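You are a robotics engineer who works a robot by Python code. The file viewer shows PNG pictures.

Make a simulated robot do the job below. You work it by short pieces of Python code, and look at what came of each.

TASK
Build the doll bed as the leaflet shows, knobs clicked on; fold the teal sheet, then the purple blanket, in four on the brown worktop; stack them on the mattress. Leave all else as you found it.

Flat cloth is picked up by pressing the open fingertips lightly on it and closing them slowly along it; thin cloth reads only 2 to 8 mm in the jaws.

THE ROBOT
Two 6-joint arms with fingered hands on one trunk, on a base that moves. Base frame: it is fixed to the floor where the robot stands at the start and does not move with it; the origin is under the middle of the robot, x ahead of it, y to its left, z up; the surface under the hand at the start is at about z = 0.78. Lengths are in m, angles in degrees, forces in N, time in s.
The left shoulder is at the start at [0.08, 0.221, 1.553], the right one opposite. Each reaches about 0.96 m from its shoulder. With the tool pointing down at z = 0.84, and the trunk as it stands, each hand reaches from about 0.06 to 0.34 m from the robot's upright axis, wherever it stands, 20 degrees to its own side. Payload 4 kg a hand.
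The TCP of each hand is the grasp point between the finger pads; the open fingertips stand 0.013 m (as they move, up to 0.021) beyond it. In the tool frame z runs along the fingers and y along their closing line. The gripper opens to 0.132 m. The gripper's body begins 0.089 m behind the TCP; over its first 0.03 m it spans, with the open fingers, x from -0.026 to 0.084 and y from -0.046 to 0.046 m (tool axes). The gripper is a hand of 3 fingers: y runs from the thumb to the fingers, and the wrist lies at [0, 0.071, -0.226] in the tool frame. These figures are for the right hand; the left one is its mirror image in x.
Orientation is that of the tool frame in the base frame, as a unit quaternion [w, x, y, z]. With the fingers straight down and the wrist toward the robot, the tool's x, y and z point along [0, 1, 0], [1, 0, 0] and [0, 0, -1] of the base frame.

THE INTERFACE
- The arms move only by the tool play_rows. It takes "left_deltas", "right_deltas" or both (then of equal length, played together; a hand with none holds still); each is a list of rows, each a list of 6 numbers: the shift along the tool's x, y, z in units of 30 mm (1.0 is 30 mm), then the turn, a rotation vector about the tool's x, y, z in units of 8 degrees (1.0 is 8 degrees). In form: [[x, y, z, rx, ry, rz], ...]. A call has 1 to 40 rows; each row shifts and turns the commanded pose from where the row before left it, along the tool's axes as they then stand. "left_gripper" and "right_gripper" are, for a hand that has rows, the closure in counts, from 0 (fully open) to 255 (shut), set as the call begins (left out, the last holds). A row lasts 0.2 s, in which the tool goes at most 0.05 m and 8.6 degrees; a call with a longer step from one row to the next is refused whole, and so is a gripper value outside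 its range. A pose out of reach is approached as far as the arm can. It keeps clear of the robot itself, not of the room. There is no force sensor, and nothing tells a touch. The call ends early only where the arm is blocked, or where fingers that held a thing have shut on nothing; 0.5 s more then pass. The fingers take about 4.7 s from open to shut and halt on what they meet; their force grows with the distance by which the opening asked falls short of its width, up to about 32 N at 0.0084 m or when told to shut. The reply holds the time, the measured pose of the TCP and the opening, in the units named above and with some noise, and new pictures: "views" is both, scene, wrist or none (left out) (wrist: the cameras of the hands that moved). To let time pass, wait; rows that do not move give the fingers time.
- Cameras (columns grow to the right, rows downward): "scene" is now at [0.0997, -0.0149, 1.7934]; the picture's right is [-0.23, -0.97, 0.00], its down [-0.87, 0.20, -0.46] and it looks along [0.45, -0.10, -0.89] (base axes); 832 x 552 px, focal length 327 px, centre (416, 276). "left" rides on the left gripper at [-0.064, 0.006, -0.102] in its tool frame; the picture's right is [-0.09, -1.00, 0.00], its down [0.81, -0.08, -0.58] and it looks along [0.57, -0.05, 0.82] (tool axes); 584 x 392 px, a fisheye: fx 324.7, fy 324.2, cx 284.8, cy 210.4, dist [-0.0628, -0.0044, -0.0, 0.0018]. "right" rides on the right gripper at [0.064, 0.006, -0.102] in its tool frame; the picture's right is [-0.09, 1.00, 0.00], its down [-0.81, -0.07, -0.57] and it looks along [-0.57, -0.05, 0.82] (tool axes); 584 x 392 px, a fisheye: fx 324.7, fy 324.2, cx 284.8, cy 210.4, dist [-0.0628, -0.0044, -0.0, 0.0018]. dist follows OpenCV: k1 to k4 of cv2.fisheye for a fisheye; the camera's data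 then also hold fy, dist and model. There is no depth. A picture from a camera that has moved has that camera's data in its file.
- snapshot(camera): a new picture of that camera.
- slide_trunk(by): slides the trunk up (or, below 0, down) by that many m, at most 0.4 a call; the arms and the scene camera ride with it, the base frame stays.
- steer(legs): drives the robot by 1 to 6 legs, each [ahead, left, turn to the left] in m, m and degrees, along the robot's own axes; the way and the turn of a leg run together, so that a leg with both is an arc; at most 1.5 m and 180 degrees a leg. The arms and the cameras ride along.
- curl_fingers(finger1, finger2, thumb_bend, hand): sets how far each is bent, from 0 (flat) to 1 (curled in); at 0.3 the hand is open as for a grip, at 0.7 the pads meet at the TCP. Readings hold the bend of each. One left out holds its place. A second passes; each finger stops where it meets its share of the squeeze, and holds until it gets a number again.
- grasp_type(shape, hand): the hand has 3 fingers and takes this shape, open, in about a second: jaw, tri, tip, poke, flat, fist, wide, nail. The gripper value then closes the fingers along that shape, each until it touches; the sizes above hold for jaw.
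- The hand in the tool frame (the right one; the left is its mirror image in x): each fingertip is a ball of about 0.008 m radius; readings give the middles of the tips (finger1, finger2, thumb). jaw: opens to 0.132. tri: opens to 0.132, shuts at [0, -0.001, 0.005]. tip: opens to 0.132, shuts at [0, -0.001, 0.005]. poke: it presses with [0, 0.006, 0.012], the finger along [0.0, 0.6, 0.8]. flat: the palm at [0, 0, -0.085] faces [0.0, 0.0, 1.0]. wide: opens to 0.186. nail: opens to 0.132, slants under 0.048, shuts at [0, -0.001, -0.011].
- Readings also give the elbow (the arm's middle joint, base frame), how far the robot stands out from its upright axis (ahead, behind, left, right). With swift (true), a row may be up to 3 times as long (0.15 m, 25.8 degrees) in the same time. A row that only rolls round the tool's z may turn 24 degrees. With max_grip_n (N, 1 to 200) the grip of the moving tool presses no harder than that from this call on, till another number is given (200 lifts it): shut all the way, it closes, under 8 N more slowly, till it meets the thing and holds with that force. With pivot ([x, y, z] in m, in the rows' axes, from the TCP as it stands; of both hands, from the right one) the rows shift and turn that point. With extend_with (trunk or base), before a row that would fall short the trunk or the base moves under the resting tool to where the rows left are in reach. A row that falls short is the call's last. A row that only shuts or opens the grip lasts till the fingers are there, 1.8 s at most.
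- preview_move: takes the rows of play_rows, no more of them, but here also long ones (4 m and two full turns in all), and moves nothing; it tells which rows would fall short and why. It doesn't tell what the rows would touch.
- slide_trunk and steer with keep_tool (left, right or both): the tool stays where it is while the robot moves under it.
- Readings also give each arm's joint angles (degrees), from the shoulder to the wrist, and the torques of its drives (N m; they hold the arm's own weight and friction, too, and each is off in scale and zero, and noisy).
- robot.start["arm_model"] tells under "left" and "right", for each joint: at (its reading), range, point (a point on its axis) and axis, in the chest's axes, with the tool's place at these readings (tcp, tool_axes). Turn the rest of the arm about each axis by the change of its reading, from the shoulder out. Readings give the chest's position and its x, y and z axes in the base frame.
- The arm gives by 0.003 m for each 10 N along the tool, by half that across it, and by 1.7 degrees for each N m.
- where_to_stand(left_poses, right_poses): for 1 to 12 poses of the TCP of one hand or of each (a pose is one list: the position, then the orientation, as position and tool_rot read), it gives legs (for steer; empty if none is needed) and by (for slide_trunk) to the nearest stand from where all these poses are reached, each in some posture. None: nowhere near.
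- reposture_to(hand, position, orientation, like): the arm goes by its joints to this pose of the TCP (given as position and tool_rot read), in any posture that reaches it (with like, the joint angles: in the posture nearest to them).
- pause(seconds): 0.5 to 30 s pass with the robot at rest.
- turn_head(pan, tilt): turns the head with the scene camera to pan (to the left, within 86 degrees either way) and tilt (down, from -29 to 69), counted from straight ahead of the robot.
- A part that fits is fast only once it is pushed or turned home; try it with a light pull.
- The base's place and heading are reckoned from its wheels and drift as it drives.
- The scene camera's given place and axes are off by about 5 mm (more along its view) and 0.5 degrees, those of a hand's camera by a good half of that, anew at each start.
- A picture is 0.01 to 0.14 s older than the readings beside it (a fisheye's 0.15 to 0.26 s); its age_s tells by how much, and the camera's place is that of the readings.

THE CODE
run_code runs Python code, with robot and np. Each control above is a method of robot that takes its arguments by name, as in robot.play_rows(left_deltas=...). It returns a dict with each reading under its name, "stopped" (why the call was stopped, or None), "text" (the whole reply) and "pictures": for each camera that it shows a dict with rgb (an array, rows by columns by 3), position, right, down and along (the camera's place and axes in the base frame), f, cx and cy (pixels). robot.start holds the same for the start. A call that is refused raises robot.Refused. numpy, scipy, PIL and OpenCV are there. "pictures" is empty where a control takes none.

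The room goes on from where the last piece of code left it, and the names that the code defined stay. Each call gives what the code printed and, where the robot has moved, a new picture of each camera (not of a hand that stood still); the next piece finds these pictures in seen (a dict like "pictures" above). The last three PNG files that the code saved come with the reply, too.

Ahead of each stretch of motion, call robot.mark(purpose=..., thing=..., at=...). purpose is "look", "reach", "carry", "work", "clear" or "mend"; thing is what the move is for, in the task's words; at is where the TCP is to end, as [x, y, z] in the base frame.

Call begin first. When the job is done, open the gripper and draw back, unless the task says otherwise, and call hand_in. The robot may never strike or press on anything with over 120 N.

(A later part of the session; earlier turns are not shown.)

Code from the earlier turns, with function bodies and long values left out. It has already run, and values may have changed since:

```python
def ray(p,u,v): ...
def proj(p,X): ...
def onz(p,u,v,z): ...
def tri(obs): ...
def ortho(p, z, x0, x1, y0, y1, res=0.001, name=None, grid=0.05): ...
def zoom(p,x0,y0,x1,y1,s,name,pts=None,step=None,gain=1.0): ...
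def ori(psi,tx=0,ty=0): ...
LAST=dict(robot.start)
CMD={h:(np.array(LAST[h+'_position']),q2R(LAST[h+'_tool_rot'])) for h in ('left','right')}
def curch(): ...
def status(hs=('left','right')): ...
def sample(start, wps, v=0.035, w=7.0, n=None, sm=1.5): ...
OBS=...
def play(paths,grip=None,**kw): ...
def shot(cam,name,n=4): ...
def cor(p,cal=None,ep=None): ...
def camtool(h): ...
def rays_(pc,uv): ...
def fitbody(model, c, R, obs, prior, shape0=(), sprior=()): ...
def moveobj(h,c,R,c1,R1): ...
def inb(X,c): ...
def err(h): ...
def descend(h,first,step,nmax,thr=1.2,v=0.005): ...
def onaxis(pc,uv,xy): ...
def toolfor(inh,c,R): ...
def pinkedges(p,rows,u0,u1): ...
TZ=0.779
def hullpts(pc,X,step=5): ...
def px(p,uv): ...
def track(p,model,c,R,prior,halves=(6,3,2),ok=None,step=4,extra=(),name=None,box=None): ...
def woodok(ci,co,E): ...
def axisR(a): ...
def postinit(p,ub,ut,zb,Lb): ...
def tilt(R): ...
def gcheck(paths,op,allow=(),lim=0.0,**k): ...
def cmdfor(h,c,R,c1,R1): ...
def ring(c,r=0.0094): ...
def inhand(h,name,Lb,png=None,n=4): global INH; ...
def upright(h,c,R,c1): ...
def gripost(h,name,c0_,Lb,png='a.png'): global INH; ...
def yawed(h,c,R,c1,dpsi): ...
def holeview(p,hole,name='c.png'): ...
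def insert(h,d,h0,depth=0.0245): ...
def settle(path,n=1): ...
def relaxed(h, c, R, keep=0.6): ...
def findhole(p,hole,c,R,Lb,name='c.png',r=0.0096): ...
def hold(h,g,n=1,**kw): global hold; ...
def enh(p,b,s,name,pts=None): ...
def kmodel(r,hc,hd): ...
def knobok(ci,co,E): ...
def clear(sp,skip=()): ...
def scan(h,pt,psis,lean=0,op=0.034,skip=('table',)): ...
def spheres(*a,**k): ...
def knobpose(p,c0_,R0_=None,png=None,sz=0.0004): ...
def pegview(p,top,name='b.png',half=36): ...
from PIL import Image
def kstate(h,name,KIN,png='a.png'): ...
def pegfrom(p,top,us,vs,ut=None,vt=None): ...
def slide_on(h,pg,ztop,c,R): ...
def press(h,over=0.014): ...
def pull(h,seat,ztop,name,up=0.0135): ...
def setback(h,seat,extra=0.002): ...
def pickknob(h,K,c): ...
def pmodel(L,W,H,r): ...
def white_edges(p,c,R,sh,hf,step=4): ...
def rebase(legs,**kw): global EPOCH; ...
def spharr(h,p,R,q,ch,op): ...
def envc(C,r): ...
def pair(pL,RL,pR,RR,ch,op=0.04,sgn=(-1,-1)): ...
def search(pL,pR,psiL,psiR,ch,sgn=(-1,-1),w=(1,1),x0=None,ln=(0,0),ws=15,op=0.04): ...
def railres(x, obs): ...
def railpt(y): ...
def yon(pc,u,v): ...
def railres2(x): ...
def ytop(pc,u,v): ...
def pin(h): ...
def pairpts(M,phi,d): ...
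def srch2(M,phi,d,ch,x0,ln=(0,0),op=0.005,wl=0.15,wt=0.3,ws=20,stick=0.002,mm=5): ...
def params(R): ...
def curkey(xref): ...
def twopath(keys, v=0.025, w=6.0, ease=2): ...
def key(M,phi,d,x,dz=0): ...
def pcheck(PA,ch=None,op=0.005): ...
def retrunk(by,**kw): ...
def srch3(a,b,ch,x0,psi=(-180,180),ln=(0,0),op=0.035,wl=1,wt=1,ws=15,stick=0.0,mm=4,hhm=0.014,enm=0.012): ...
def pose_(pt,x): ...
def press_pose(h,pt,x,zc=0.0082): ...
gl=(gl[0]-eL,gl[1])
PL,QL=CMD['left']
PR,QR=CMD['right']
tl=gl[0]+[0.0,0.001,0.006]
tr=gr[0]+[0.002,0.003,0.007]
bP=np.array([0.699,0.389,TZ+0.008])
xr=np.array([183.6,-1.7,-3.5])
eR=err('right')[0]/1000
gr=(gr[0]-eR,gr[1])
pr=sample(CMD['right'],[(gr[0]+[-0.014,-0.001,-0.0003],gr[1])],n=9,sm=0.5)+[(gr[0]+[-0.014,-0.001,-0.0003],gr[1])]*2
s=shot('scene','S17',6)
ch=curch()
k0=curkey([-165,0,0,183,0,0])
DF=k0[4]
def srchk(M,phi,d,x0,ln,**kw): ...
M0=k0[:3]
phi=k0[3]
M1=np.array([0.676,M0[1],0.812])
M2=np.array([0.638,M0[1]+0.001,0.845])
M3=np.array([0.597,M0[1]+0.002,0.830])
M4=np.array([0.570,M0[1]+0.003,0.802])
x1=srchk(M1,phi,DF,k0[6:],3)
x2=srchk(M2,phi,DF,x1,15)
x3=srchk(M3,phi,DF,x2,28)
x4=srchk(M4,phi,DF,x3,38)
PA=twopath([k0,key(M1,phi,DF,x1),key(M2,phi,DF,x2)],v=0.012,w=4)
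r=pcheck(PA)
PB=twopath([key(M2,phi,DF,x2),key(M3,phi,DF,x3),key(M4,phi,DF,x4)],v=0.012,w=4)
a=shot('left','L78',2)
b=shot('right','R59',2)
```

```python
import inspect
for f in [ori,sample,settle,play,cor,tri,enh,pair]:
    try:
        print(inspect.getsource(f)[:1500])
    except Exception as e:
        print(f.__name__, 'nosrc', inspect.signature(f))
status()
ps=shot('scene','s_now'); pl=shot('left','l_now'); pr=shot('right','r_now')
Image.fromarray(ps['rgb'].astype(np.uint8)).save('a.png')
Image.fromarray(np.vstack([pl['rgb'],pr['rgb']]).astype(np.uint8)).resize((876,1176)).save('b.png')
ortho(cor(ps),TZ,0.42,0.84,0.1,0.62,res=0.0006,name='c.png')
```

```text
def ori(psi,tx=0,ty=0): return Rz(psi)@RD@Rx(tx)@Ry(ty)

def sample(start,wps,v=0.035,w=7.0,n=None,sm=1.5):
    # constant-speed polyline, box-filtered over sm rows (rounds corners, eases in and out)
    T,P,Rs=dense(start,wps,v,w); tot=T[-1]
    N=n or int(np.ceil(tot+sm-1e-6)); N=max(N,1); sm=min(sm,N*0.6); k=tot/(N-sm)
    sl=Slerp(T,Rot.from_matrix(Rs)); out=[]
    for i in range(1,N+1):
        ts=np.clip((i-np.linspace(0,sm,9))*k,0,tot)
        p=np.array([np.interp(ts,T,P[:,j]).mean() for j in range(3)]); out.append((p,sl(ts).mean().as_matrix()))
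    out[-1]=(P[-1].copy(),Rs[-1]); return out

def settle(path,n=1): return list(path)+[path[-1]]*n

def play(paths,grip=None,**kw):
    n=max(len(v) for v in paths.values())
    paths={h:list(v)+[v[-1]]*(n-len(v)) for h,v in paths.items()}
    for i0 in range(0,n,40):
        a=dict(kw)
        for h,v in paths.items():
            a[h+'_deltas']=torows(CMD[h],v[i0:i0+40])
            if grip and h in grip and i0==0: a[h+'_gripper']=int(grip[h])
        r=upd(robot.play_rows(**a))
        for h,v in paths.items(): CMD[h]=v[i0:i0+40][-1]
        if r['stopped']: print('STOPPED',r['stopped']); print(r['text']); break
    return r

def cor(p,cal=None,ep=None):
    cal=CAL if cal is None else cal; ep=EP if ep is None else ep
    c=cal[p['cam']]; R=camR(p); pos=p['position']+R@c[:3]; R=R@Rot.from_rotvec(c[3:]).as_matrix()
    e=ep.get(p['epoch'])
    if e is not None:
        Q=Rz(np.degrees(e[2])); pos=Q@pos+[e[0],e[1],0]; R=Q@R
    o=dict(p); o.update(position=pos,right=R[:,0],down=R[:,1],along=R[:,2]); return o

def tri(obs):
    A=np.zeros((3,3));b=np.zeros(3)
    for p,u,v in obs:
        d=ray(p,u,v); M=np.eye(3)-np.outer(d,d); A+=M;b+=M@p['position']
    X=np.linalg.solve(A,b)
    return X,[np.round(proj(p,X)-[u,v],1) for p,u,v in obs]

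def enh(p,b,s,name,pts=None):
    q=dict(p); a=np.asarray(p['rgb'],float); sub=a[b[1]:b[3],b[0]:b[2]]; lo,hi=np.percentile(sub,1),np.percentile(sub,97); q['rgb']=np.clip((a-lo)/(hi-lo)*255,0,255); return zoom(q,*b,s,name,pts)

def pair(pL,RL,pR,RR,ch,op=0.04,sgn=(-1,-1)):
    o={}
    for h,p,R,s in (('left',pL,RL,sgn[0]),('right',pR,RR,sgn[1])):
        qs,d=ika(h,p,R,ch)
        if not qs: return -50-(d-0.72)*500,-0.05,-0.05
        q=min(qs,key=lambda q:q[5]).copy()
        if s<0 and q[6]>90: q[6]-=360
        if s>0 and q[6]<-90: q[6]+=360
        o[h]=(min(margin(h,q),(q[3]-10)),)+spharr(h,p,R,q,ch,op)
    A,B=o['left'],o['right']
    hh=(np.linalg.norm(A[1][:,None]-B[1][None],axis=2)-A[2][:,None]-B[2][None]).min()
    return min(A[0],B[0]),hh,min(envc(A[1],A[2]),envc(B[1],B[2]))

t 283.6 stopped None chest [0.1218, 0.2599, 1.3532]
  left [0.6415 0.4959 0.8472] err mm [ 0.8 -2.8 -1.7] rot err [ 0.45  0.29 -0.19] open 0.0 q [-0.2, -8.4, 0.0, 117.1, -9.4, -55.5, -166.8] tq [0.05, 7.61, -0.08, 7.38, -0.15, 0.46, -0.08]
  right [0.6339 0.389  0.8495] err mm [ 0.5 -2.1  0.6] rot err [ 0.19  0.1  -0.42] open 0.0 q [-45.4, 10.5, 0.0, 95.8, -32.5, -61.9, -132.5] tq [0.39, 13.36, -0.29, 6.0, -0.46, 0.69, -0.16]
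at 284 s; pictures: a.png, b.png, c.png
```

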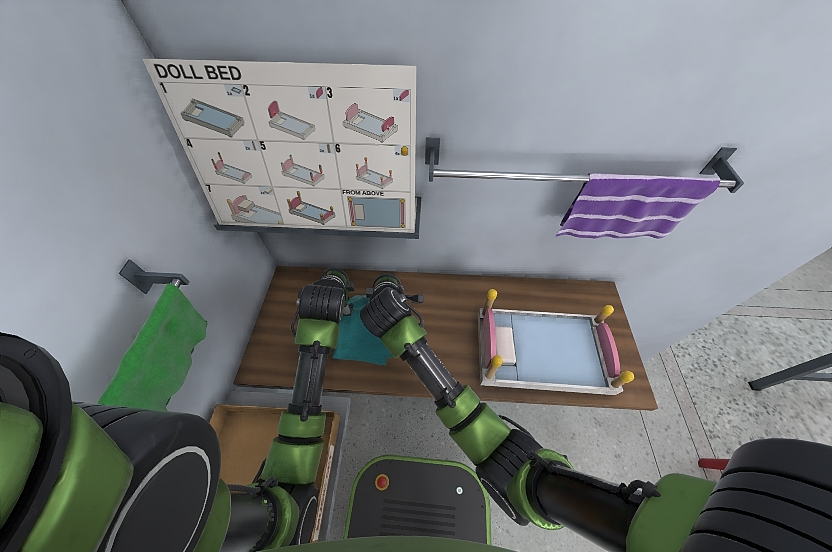

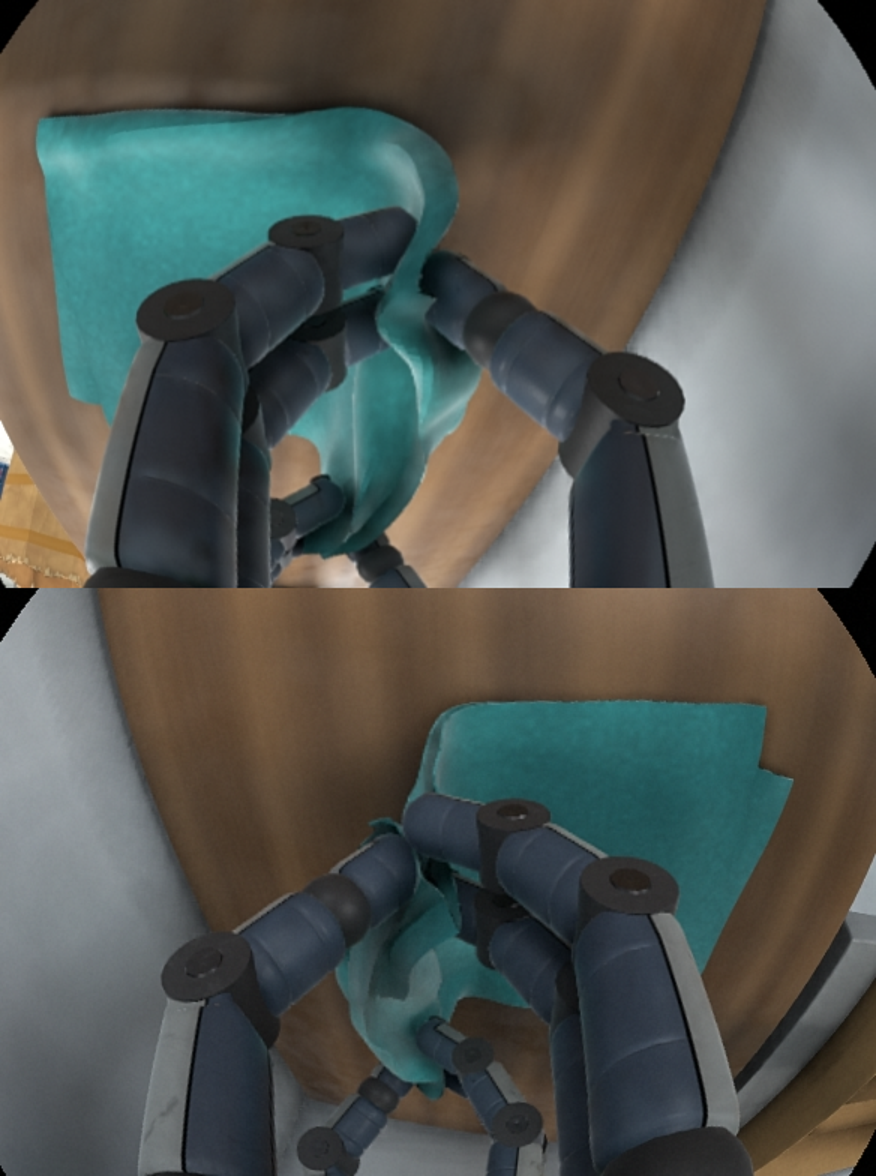

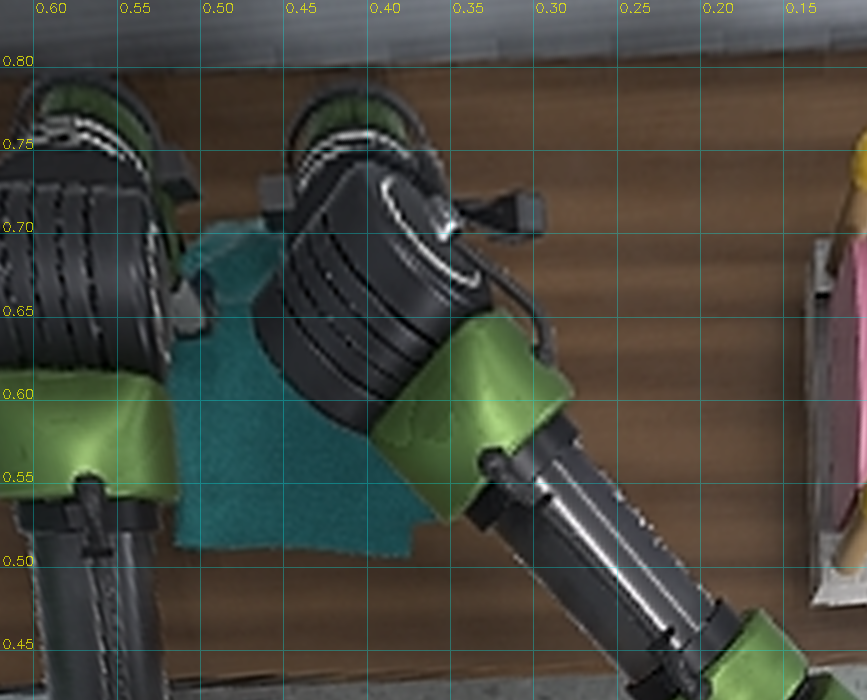

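```python
cl=cor(pl); cr=cor(pr)
for uv in [(40,118),(150,112),(250,110),(350,108),(70,398),(45,200)]:
    print('L',uv,np.round(onz(cl,uv[0]/1.5,uv[1]/1.5,TZ+0.003),4))
for uv in [(765,706),(762,768),(792,778),(470,704),(600,702),(700,975)]:
    print('R',uv,np.round(onz(cr,uv[0]/1.5,(uv[1]-588)/1.5,TZ+0.003),4))
print(pin('left'),pin('right'))
enh(pl,(200,50,400,392),3.2,'a.png'); enh(pr,(190,50,390,392),3.2,'b.png')
```

```text
L (40, 118) [0.509  0.5145 0.782 ]
L (150, 112) [0.5565 0.5164 0.782 ]
L (250, 110) [0.5916 0.5196 0.782 ]
L (350, 108) [0.6241 0.525  0.782 ]
L (70, 398) [0.5058 0.3758 0.782 ]
L (45, 200) [0.5115 0.482  0.782 ]
R (765, 706) [0.5273 0.3478 0.782 ]
R (762, 768) [0.522  0.3722 0.782 ]
R (792, 778) [0.5065 0.3726 0.782 ]
R (470, 704) [0.6331 0.3668 0.782 ]
R (600, 702) [0.5891 0.3607 0.782 ]
R (700, 975) [0.5107 0.4875 0.782 ]
[0.643  0.4977 0.8422] [0.6357 0.3889 0.8448]
at 284 s; pictures: a.png, b.png
```

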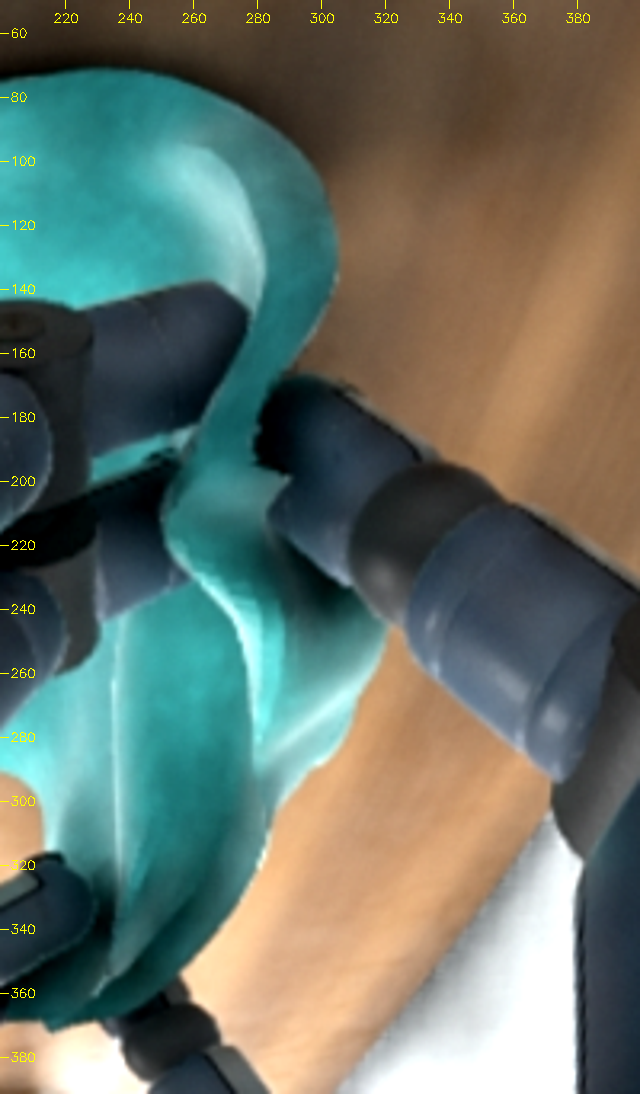

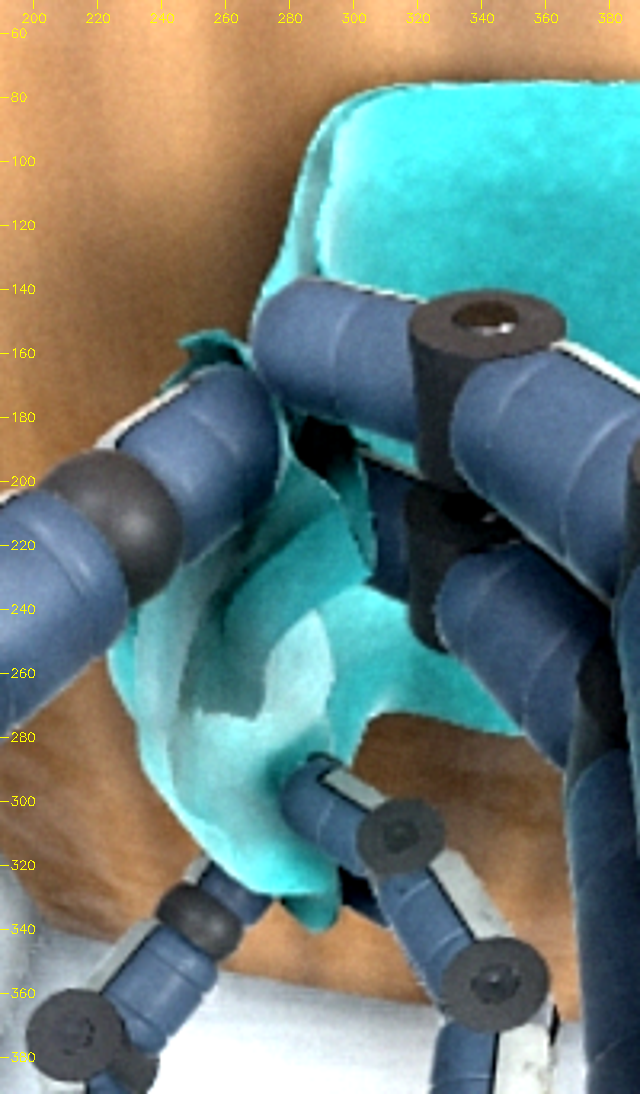

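```python
M3b=M3+[0,-0.004,0]; M4b=M4+[0,-0.009,0]
ch=curch()
k0=curkey(x3)
PB=twopath([k0,key(M3b,phi,DF,x3),key(M4b,phi,DF,x4)],v=0.015,w=4)
r=pcheck(PB,ch)
if r[:,0].min()>2 and r[:,1].min()>0.006 and r[:,2].min()>0.006:
    robot.mark(purpose='work',thing='teal sheet',at=[float(v) for v in PB['right'][-1][0]])
    play({h:settle(PB[h]) for h in PB})
    status()
    ps=shot('scene','s_now'); pl=shot('left','l_now'); pr=shot('right','r_now')
    Image.fromarray(np.vstack([pl['rgb'],pr['rgb']]).astype(np.uint8)).resize((876,1176)).save('b.png')
    ortho(cor(ps),TZ,0.42,0.84,0.1,0.62,res=0.0006,name='c.png')
```

```text
9 rows; margin 4.8 @0, hand-hand 0.013 @2, room 0.032 @8
t 286.0 stopped None chest [0.1204, 0.2596, 1.3533]
  left [0.5711 0.4893 0.804 ] err mm [-0.1 -2.2 -1.2] rot err [ 0.59  0.25 -0.09] open 0.0 q [-1.6, -30.5, 0.0, 115.4, -34.6, -9.9, -144.7] tq [-0.94, -0.25, 0.71, 6.56, -0.22, 0.65, -0.11]
  right [0.5639 0.383  0.8065] err mm [-0.1 -1.1  1.3] rot err [ 0.07  0.16 -0.36] open 0.0 q [-61.0, -3.3, 0.0, 94.2, -73.3, -54.9, -97.0] tq [0.28, 8.85, -0.41, 5.9, -0.8, 0.25, -0.18]
at 286 s; pictures: scene, right, left, b.png, c.png
```

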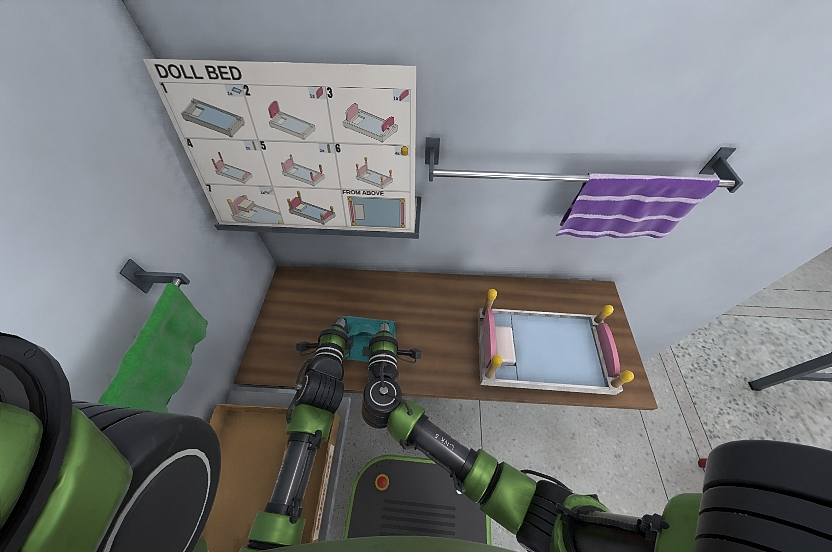

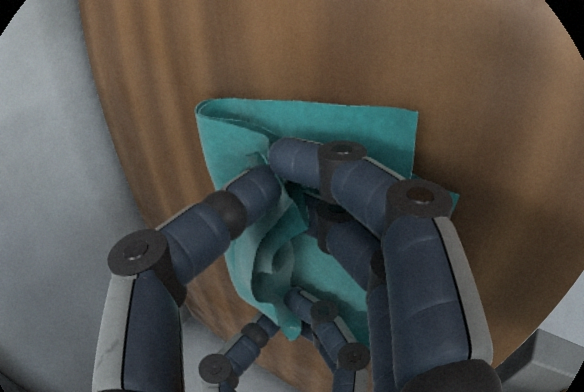

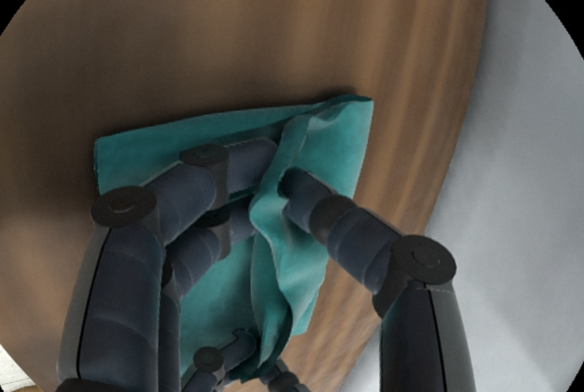

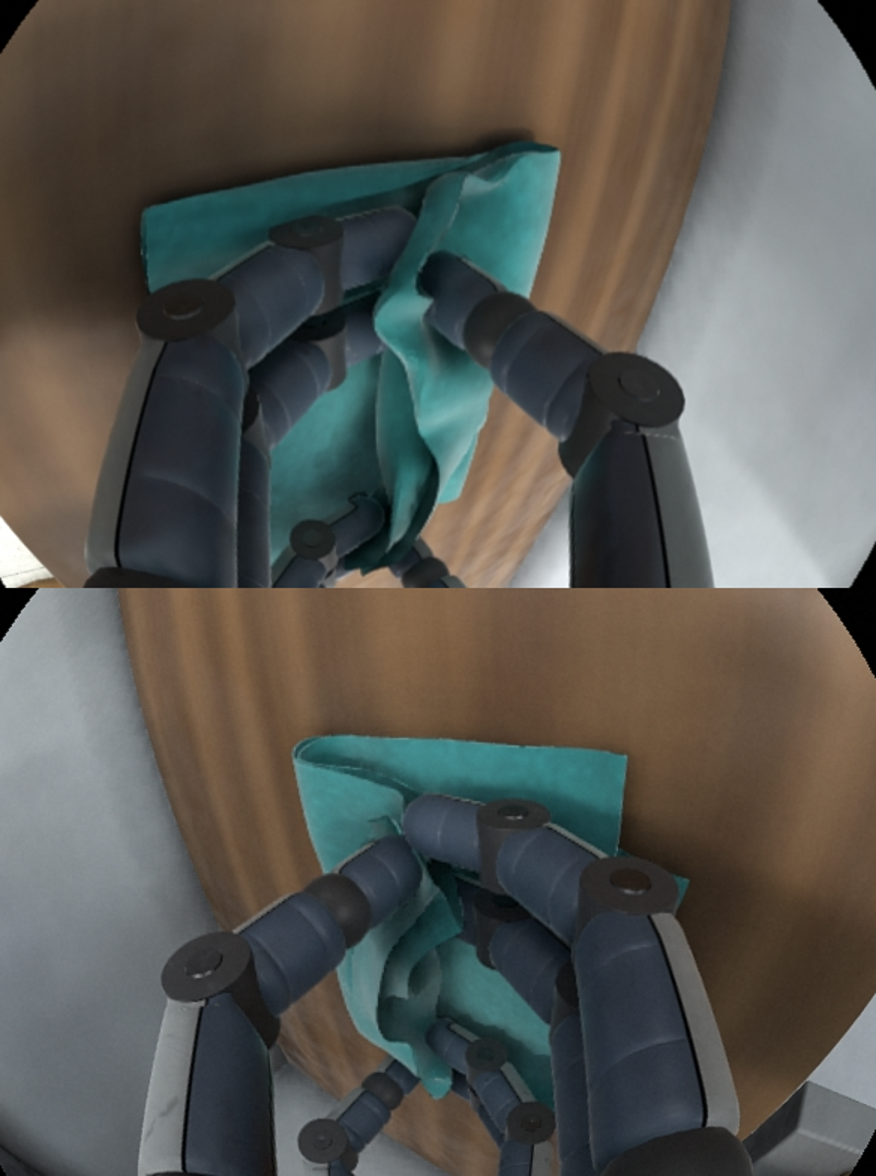

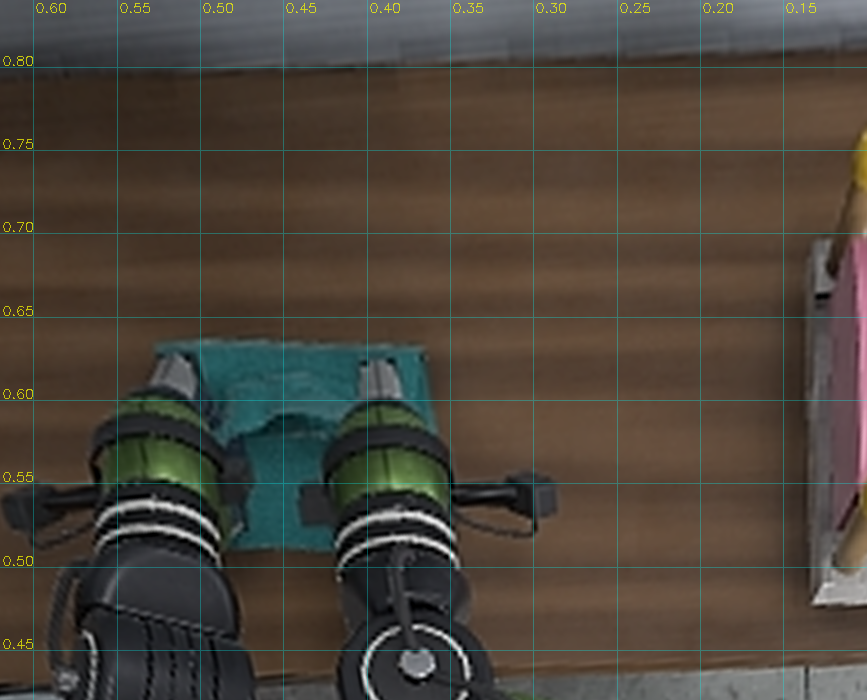

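```python
robot.mark(purpose='clear',thing='teal sheet',at=[0.555,0.383,0.81])
P={h:sample(CMD[h],[(CMD[h][0]+[-0.010,0,0.004],CMD[h][1])],n=6) for h in CMD}
pcheck(P,curch(),op=0.03)
play({h:settle(P[h]) for h in P},grip={'left':197,'right':197})
status()
def looks(box=(0.42,0.84,0.1,0.62),res=0.0006):
    global ps,pl,pr
    ps=shot('scene','s_now'); pl=shot('left','l_now'); pr=shot('right','r_now')
    Image.fromarray(np.vstack([pl['rgb'][40:,100:484],pr['rgb'][40:,100:484]]).astype(np.uint8)).resize((768,1408),Image.BICUBIC).save('b.png')
    ortho(cor(ps),TZ,*box,res=res,name='c.png')
looks()
```

```text
6 rows; margin 21.9 @0, hand-hand 0.014 @1, room 0.032 @0
t 289.0 stopped None chest [0.1204, 0.2596, 1.3532]
  left [0.5617 0.4896 0.8077] err mm [ 0.5 -1.9 -1.5] rot err [ 0.67  0.33 -0.07] open 0.03 q [-1.7, -32.0, 0.0, 116.9, -35.3, -10.0, -144.1] tq [-0.22, -0.86, 0.32, 6.87, -0.23, 0.73, 0.02]
  right [0.5545 0.3831 0.8104] err mm [ 0.5 -1.   1.2] rot err [ 0.07  0.16 -0.36] open 0.0309 q [-62.3, -4.0, 0.0, 95.7, -73.1, -56.4, -97.4] tq [0.44, 8.8, -0.44, 6.78, -0.9, 0.25, -0.09]
at 289 s; pictures: scene, right, left, b.png, c.png
```

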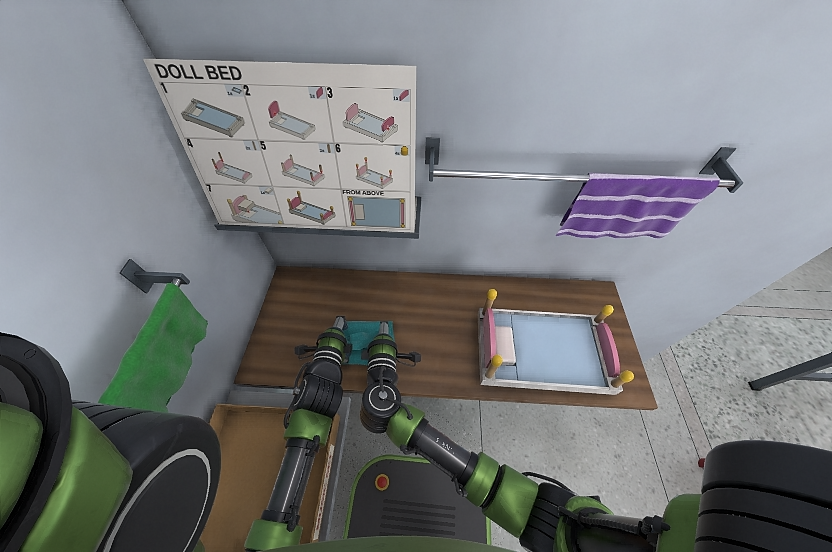

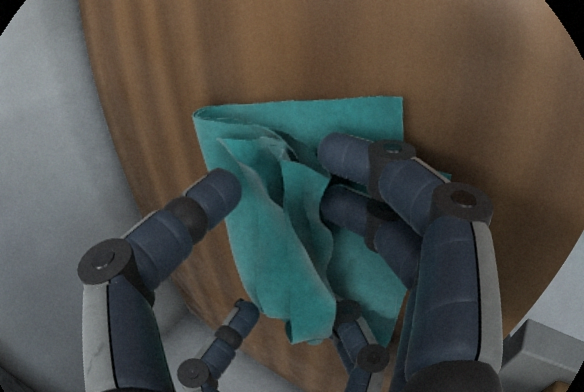

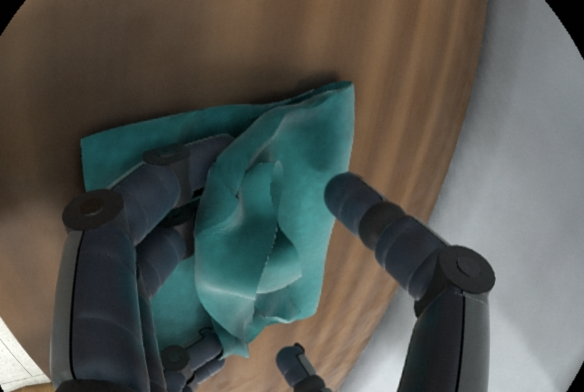

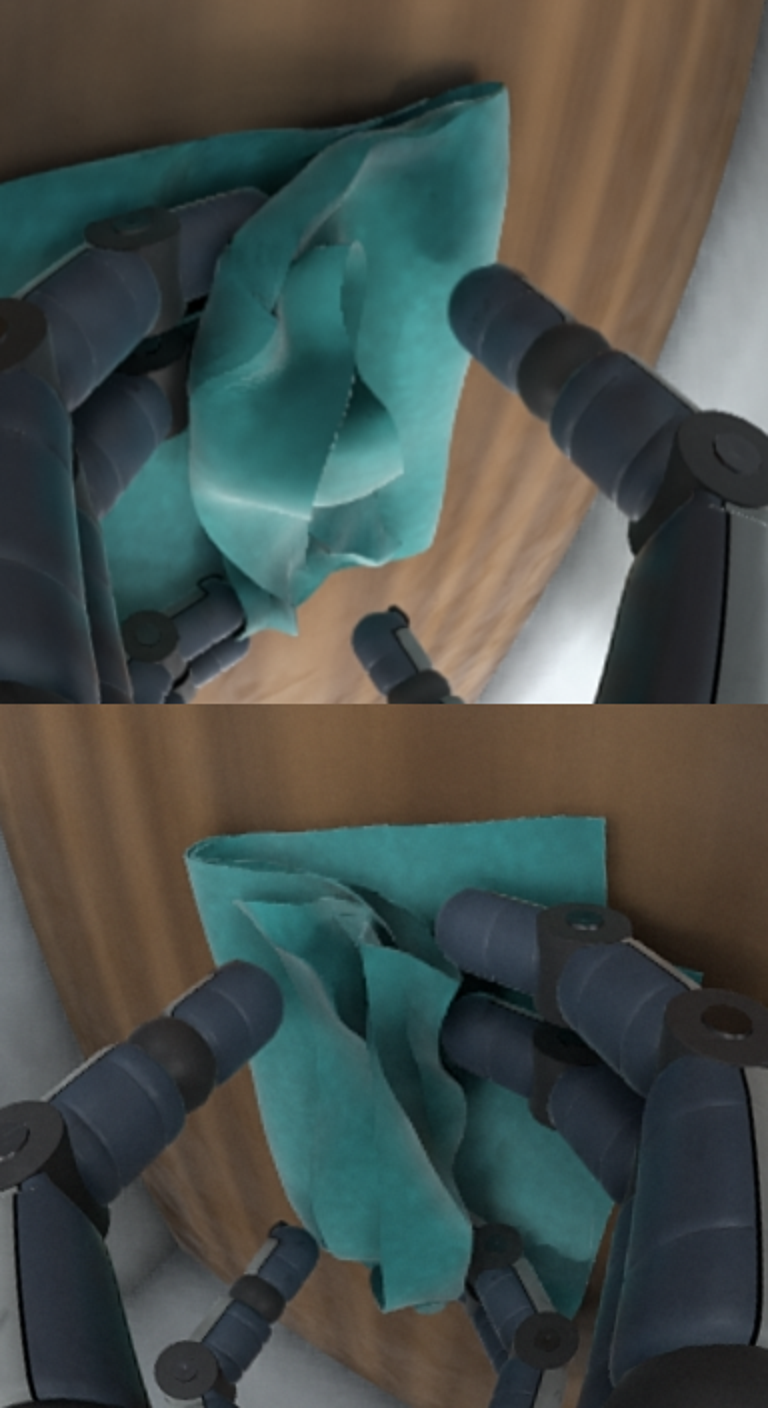

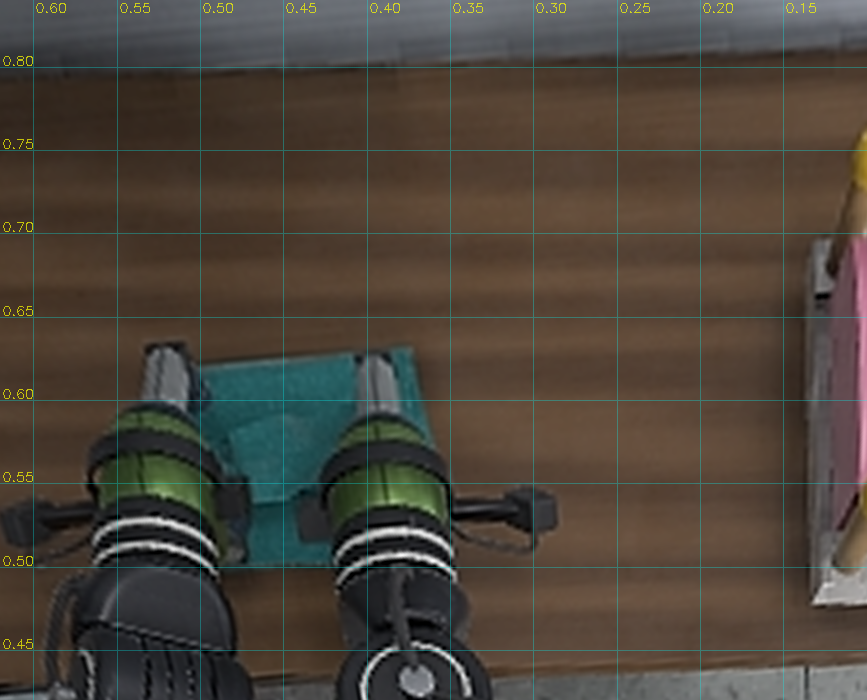

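```python
status()
looks()
cl=cor(pl); cr=cor(pr); cs=cor(ps)
for h in ('left','right'):
    t,R=camtool(h); print(h,np.round(t+np.array(LAST[h+'_fingertips'])@R.T,4))
enh(pl,(170,70,380,380),3.6,'a.png'); enh(pr,(180,80,390,380),3.6,'b.png'); enh(ps,(320,305,420,380),9,'c.png')
```

```text
t 289.0 stopped None chest [0.1204, 0.2596, 1.3532]
  left [0.5617 0.4896 0.8077] err mm [ 0.5 -1.9 -1.5] rot err [ 0.67  0.33 -0.07] open 0.03 q [-1.7, -32.0, 0.0, 116.9, -35.3, -10.0, -144.1] tq [-0.22, -0.86, 0.32, 6.87, -0.23, 0.73, 0.02]
  right [0.5545 0.3831 0.8104] err mm [ 0.5 -1.   1.2] rot err [ 0.07  0.16 -0.36] open 0.0309 q [-62.3, -4.0, 0.0, 95.7, -73.1, -56.4, -97.4] tq [0.44, 8.8, -0.44, 6.78, -0.9, 0.25, -0.09]
left [[0.5468 0.5022 0.7876]
 [0.5487 0.4784 0.7883]
 [0.5836 0.4933 0.8171]]
right [[0.5416 0.3707 0.7915]
 [0.5387 0.3932 0.7928]
 [0.5765 0.3844 0.8205]]
at 289 s; pictures: a.png, b.png, c.png
```

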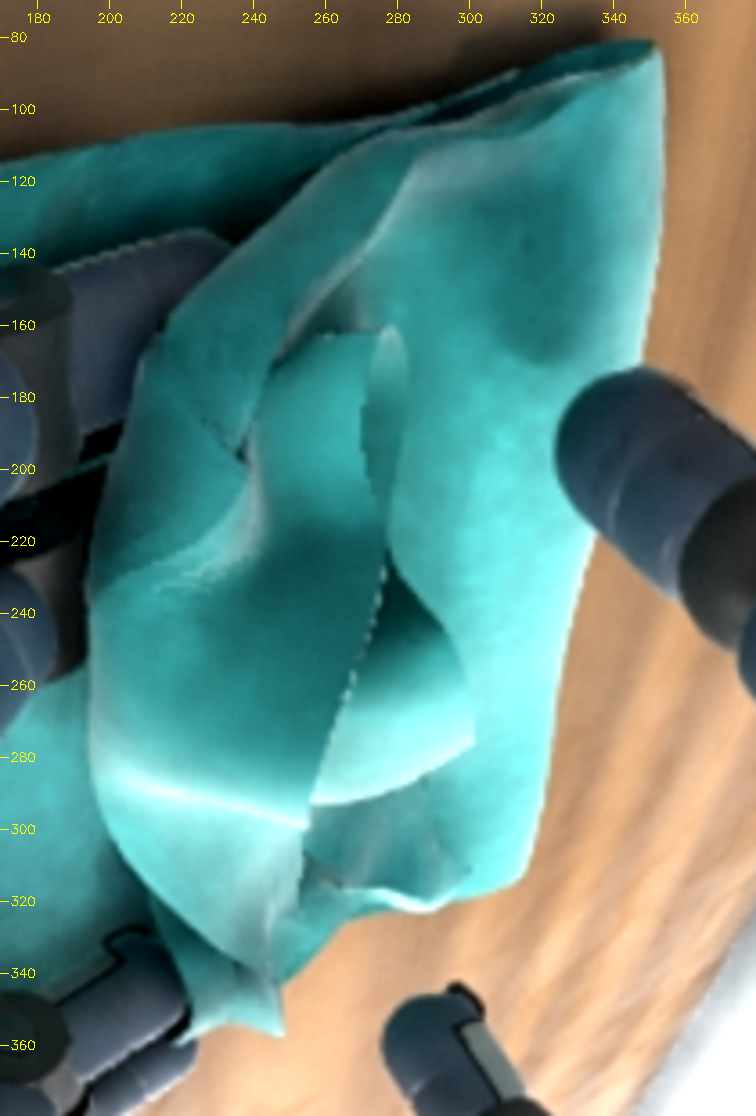

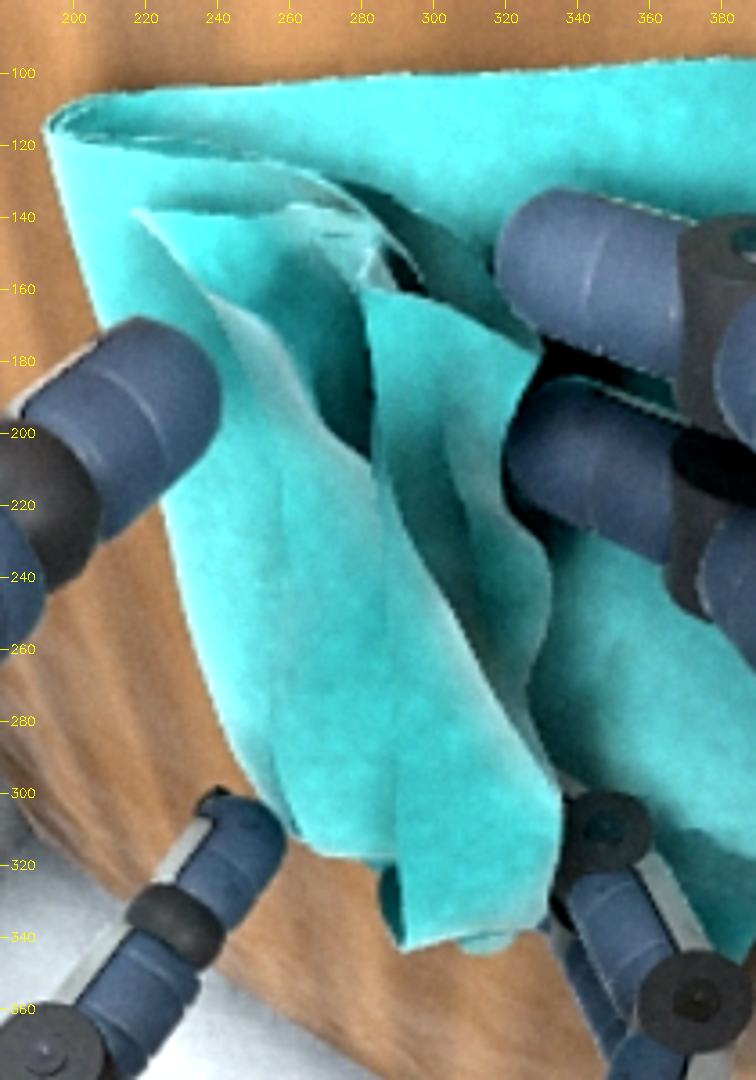

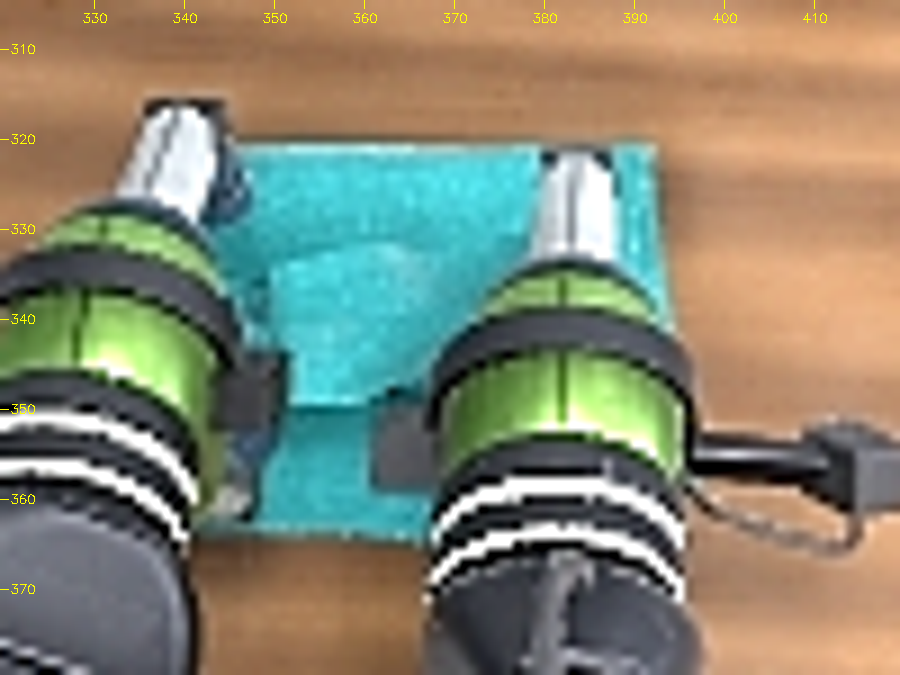

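```python
for nm,a,b in [('Tcorner',(248,357),(282,160)),('Bcorner',(300,312),(218,138)),('B2',(287,323),(240,162)),('mid',(256,299),(293,343)),('mid2',(256,299),(285,215)),('Tr',(220,359),(330,178)),('creaseR',(315,313),(193,114)),('creaseL',(352,83),(262,314)),('bulge',(301,275),(268,195)),('Lc',(277,162),(290,335))]:
    X,e=tri([(cl,*a),(cr,*b)]); print(nm,np.round(X,4),e)
for uv in [(349.5,334),(362,331.5),(370,335),(352,350),(362,350)]:
    print(uv,[np.round(onz(cs,*uv,z),3) for z in (0.79,0.80,0.81)])
# epipolar samples
for uv in [(277,162),(277,225),(256,299),(301,275),(195,240)]:
    d=ray(cl,*uv); 
    print(uv,[(np.round(onz(cl,*uv,z),3).tolist(),np.round(proj(cr,onz(cl,*uv,z))).tolist(),np.round(proj(cs,onz(cl,*uv,z))).tolist()) for z in (0.79,0.80,0.81)])
```

```text
Tcorner [0.5604 0.3752 0.8019] [array([-0.2, -0. ]), array([-0.3,  0. ])]
Bcorner [0.6072 0.383  0.793 ] [array([-0.3, -0.1]), array([-0.4,  0.1])]
B2 [0.5896 0.3887 0.7983] [array([-2. , -0.4]), array([-2.7,  0.5])]
mid [0.5399 0.4677 0.8268] [array([-0.3, -0. ]), array([-0.2,  0. ])]
mid2 [0.5688 0.4165 0.7915] [array([-0.6, -0.1]), array([-0.7,  0. ])]
Tr [0.5427 0.3796 0.797 ] [array([-1.4, -0. ]), array([-2.1, -0.1])]
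creaseR [0.6234 0.3723 0.7938] [array([-0.3, -0.1]), array([-0.4,  0.1])]
creaseL [0.5938 0.5324 0.7978] [array([-4.1, -0.9]), array([-2. ,  0.5])]
bulge [0.594  0.4205 0.7863] [array([-14.,  -2.]), array([-14.6,   2.9])]
Lc [0.5555 0.5066 0.8087] [array([0.8, 0.1]), array([ 0.4, -0. ])]
(349.5, 334) [array([0.577, 0.481, 0.79 ]), array([0.572, 0.478, 0.8  ]), array([0.568, 0.475, 0.81 ])]
(362, 331.5) [array([0.587, 0.449, 0.79 ]), array([0.582, 0.446, 0.8  ]), array([0.578, 0.444, 0.81 ])]
(370, 335) [array([0.579, 0.425, 0.79 ]), array([0.574, 0.423, 0.8  ]), array([0.57 , 0.421, 0.81 ])]
(352, 350) [array([0.533, 0.465, 0.79 ]), array([0.529, 0.462, 0.8  ]), array([0.525, 0.46 , 0.81 ])]
(362, 350) [array([0.535, 0.439, 0.79 ]), array([0.531, 0.437, 0.8  ]), array([0.527, 0.435, 0.81 ])]
(277, 162) [([0.571, 0.496, 0.79], [288.0, 298.0], [343.0, 335.0]), ([0.562, 0.502, 0.8], [289.0, 318.0], [340.0, 337.0]), ([0.554, 0.507, 0.81], [291.0, 338.0], [336.0, 338.0])]
(277, 225) [([0.577, 0.463, 0.79], [278.0, 264.0], [356.0, 335.0]), ([0.568, 0.472, 0.8], [281.0, 291.0], [351.0, 336.0]), ([0.559, 0.481, 0.81], [284.0, 317.0], [346.0, 337.0])]
(256, 299) [([0.571, 0.414, 0.79], [283.0, 208.0], [374.0, 338.0]), ([0.562, 0.429, 0.8], [286.0, 247.0], [367.0, 339.0]), ([0.554, 0.443, 0.81], [288.0, 285.0], [361.0, 340.0])]
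(301, 275) [([0.602, 0.418, 0.79], [238.0, 193.0], [374.0, 327.0]), ([0.59, 0.432, 0.8], [244.0, 230.0], [368.0, 329.0]), ([0.579, 0.446, 0.81], [252.0, 267.0], [361.0, 331.0])]
(195, 240) [([0.535, 0.468, 0.79], [336.0, 300.0], [351.0, 349.0]), ([0.531, 0.477, 0.8], [333.0, 323.0], [347.0, 349.0]), ([0.526, 0.486, 0.81], [329.0, 345.0], [342.0, 349.0])]
at 289 s; pictures: none, as the robot has not moved
```

```python
def tipsw(h,pose): return pose[0]+np.array(LAST[h+'_fingertips'])@pose[1].T
def bythumb(h,pt,x):
    R_=ori(*x); return (np.array(pt)-R_@np.array(LAST[h+'_fingertips'])[2]-np.array(err(h)[0])/1000,R_)
print(params(CMD['left'][1]),params(CMD['right'][1]))
ch=curch()
for ln in (4,8,12,16):
  for psi in (-175,-165,-155):
    o=[]
    for pt in ([0.58,0.49,0.80],[0.50,0.487,0.80]):
        p_=bythumb('left',pt,(psi,ln,0)); o.append(np.round(pair(*p_,*CMD['right'],ch,op=0.03),3))
    print(ln,psi,o,np.round(tipsw('left',p_)[:,2],4))
```

```text
[-175.5115   37.0033    0.5353] [-175.5457   36.9357   -4.1976]
4 -175 [array([-2.346,  0.04 ,  0.058]), array([-0.923,  0.038,  0.031])] [0.7971 0.7977 0.8025]
4 -165 [array([12.911,  0.029,  0.057]), array([16.808,  0.023,  0.031])] [0.7971 0.7977 0.8025]
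4 -155 [array([26.576,  0.02 ,  0.055]), array([19.91 ,  0.011,  0.033])] [0.7971 0.7977 0.8025]
8 -175 [array([-1.543,  0.035,  0.061]), array([0.442, 0.03 , 0.028])] [0.7938 0.7945 0.8025]
8 -165 [array([15.593,  0.023,  0.06 ]), array([18.994,  0.013,  0.028])] [0.7938 0.7945 0.8025]
8 -155 [array([28.686,  0.011,  0.058]), array([20.044, -0.002,  0.03 ])] [0.7938 0.7945 0.8025]
12 -175 [array([-0.471,  0.032,  0.065]), array([2.352, 0.025, 0.025])] [0.7907 0.7914 0.8025]
12 -165 [array([19.02 ,  0.018,  0.063]), array([19.372,  0.004,  0.025])] [0.7907 0.7914 0.8025]
12 -155 [array([28.658,  0.004,  0.06 ]), array([20.541, -0.015,  0.027])] [0.7907 0.7914 0.8025]
16 -175 [array([1.   , 0.031, 0.069]), array([5.127, 0.02 , 0.022])] [0.7876 0.7883 0.8025]
16 -165 [array([23.428,  0.015,  0.067]), array([20.116, -0.004,  0.022])] [0.7876 0.7883 0.8025]
16 -155 [array([28.994, -0.002,  0.063]), array([21.393, -0.026,  0.025])] [0.7876 0.7883 0.8025]
at 289 s; pictures: none, as the robot has not moved
```

```python
xs_=(-168,7,0)
wp=[bythumb('left',[0.583,0.491,0.7995],xs_),bythumb('left',[0.505,0.488,0.7995],xs_),bythumb('left',[0.49,0.50,0.845],(-168,9,0))]
PL=sample(CMD['left'],wp,v=0.012,w=6)
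print([np.round(tipsw('left',p_)[[0,2]][:,[0,2]].ravel(),3).tolist() for p_ in PL])
r=pcheck({'left':PL,'right':[CMD['right']]*len(PL)},ch,op=0.03)
if r[:,0].min()>3 and r[:,1].min()>0.006 and r[:,2].min()>0.006:
    robot.mark(purpose='work',thing='teal sheet',at=[float(v) for v in PL[-1][0]])
    play({'left':settle(PL)})
    status(); looks()
```

```text
[[0.545, 0.79, 0.583, 0.819], [0.543, 0.79, 0.583, 0.816], [0.541, 0.791, 0.583, 0.813], [0.539, 0.792, 0.583, 0.809], [0.537, 0.793, 0.583, 0.806], [0.534, 0.794, 0.581, 0.803], [0.525, 0.794, 0.573, 0.802], [0.514, 0.794, 0.561, 0.802], [0.502, 0.794, 0.55, 0.802], [0.491, 0.794, 0.538, 0.802], [0.48, 0.794, 0.527, 0.802], [0.468, 0.794, 0.515, 0.802], [0.458, 0.796, 0.506, 0.804], [0.453, 0.805, 0.501, 0.813], [0.45, 0.815, 0.497, 0.823], [0.446, 0.825, 0.494, 0.834], [0.443, 0.834, 0.49, 0.844], [0.442, 0.838, 0.489, 0.847]]
18 rows; margin 9.2 @17, hand-hand 0.013 @0, room 0.027 @14
t 293.0 stopped None chest [0.1202, 0.2596, 1.3532]
  left [0.4656 0.4927 0.8475] err mm [-0.1 -2.1 -0.8] rot err [ 0.5   0.24 -0.07] open 0.03 q [-3.9, -34.0, 0.0, 136.8, -14.8, -55.9, -161.5] tq [-1.27, -1.8, 0.02, 7.7, -0.3, 0.66, -0.15]
  right [0.5544 0.3831 0.8105] err mm [ 0.4 -1.   1.3] rot err [ 0.07  0.16 -0.36] open 0.0309 q [-62.3, -4.0, 0.0, 95.7, -73.1, -56.4, -97.4] tq [-0.27, 8.94, -0.83, 6.08, -0.91, 0.22, -0.11]
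at 293 s; pictures: scene, left, b.png, c.png
```

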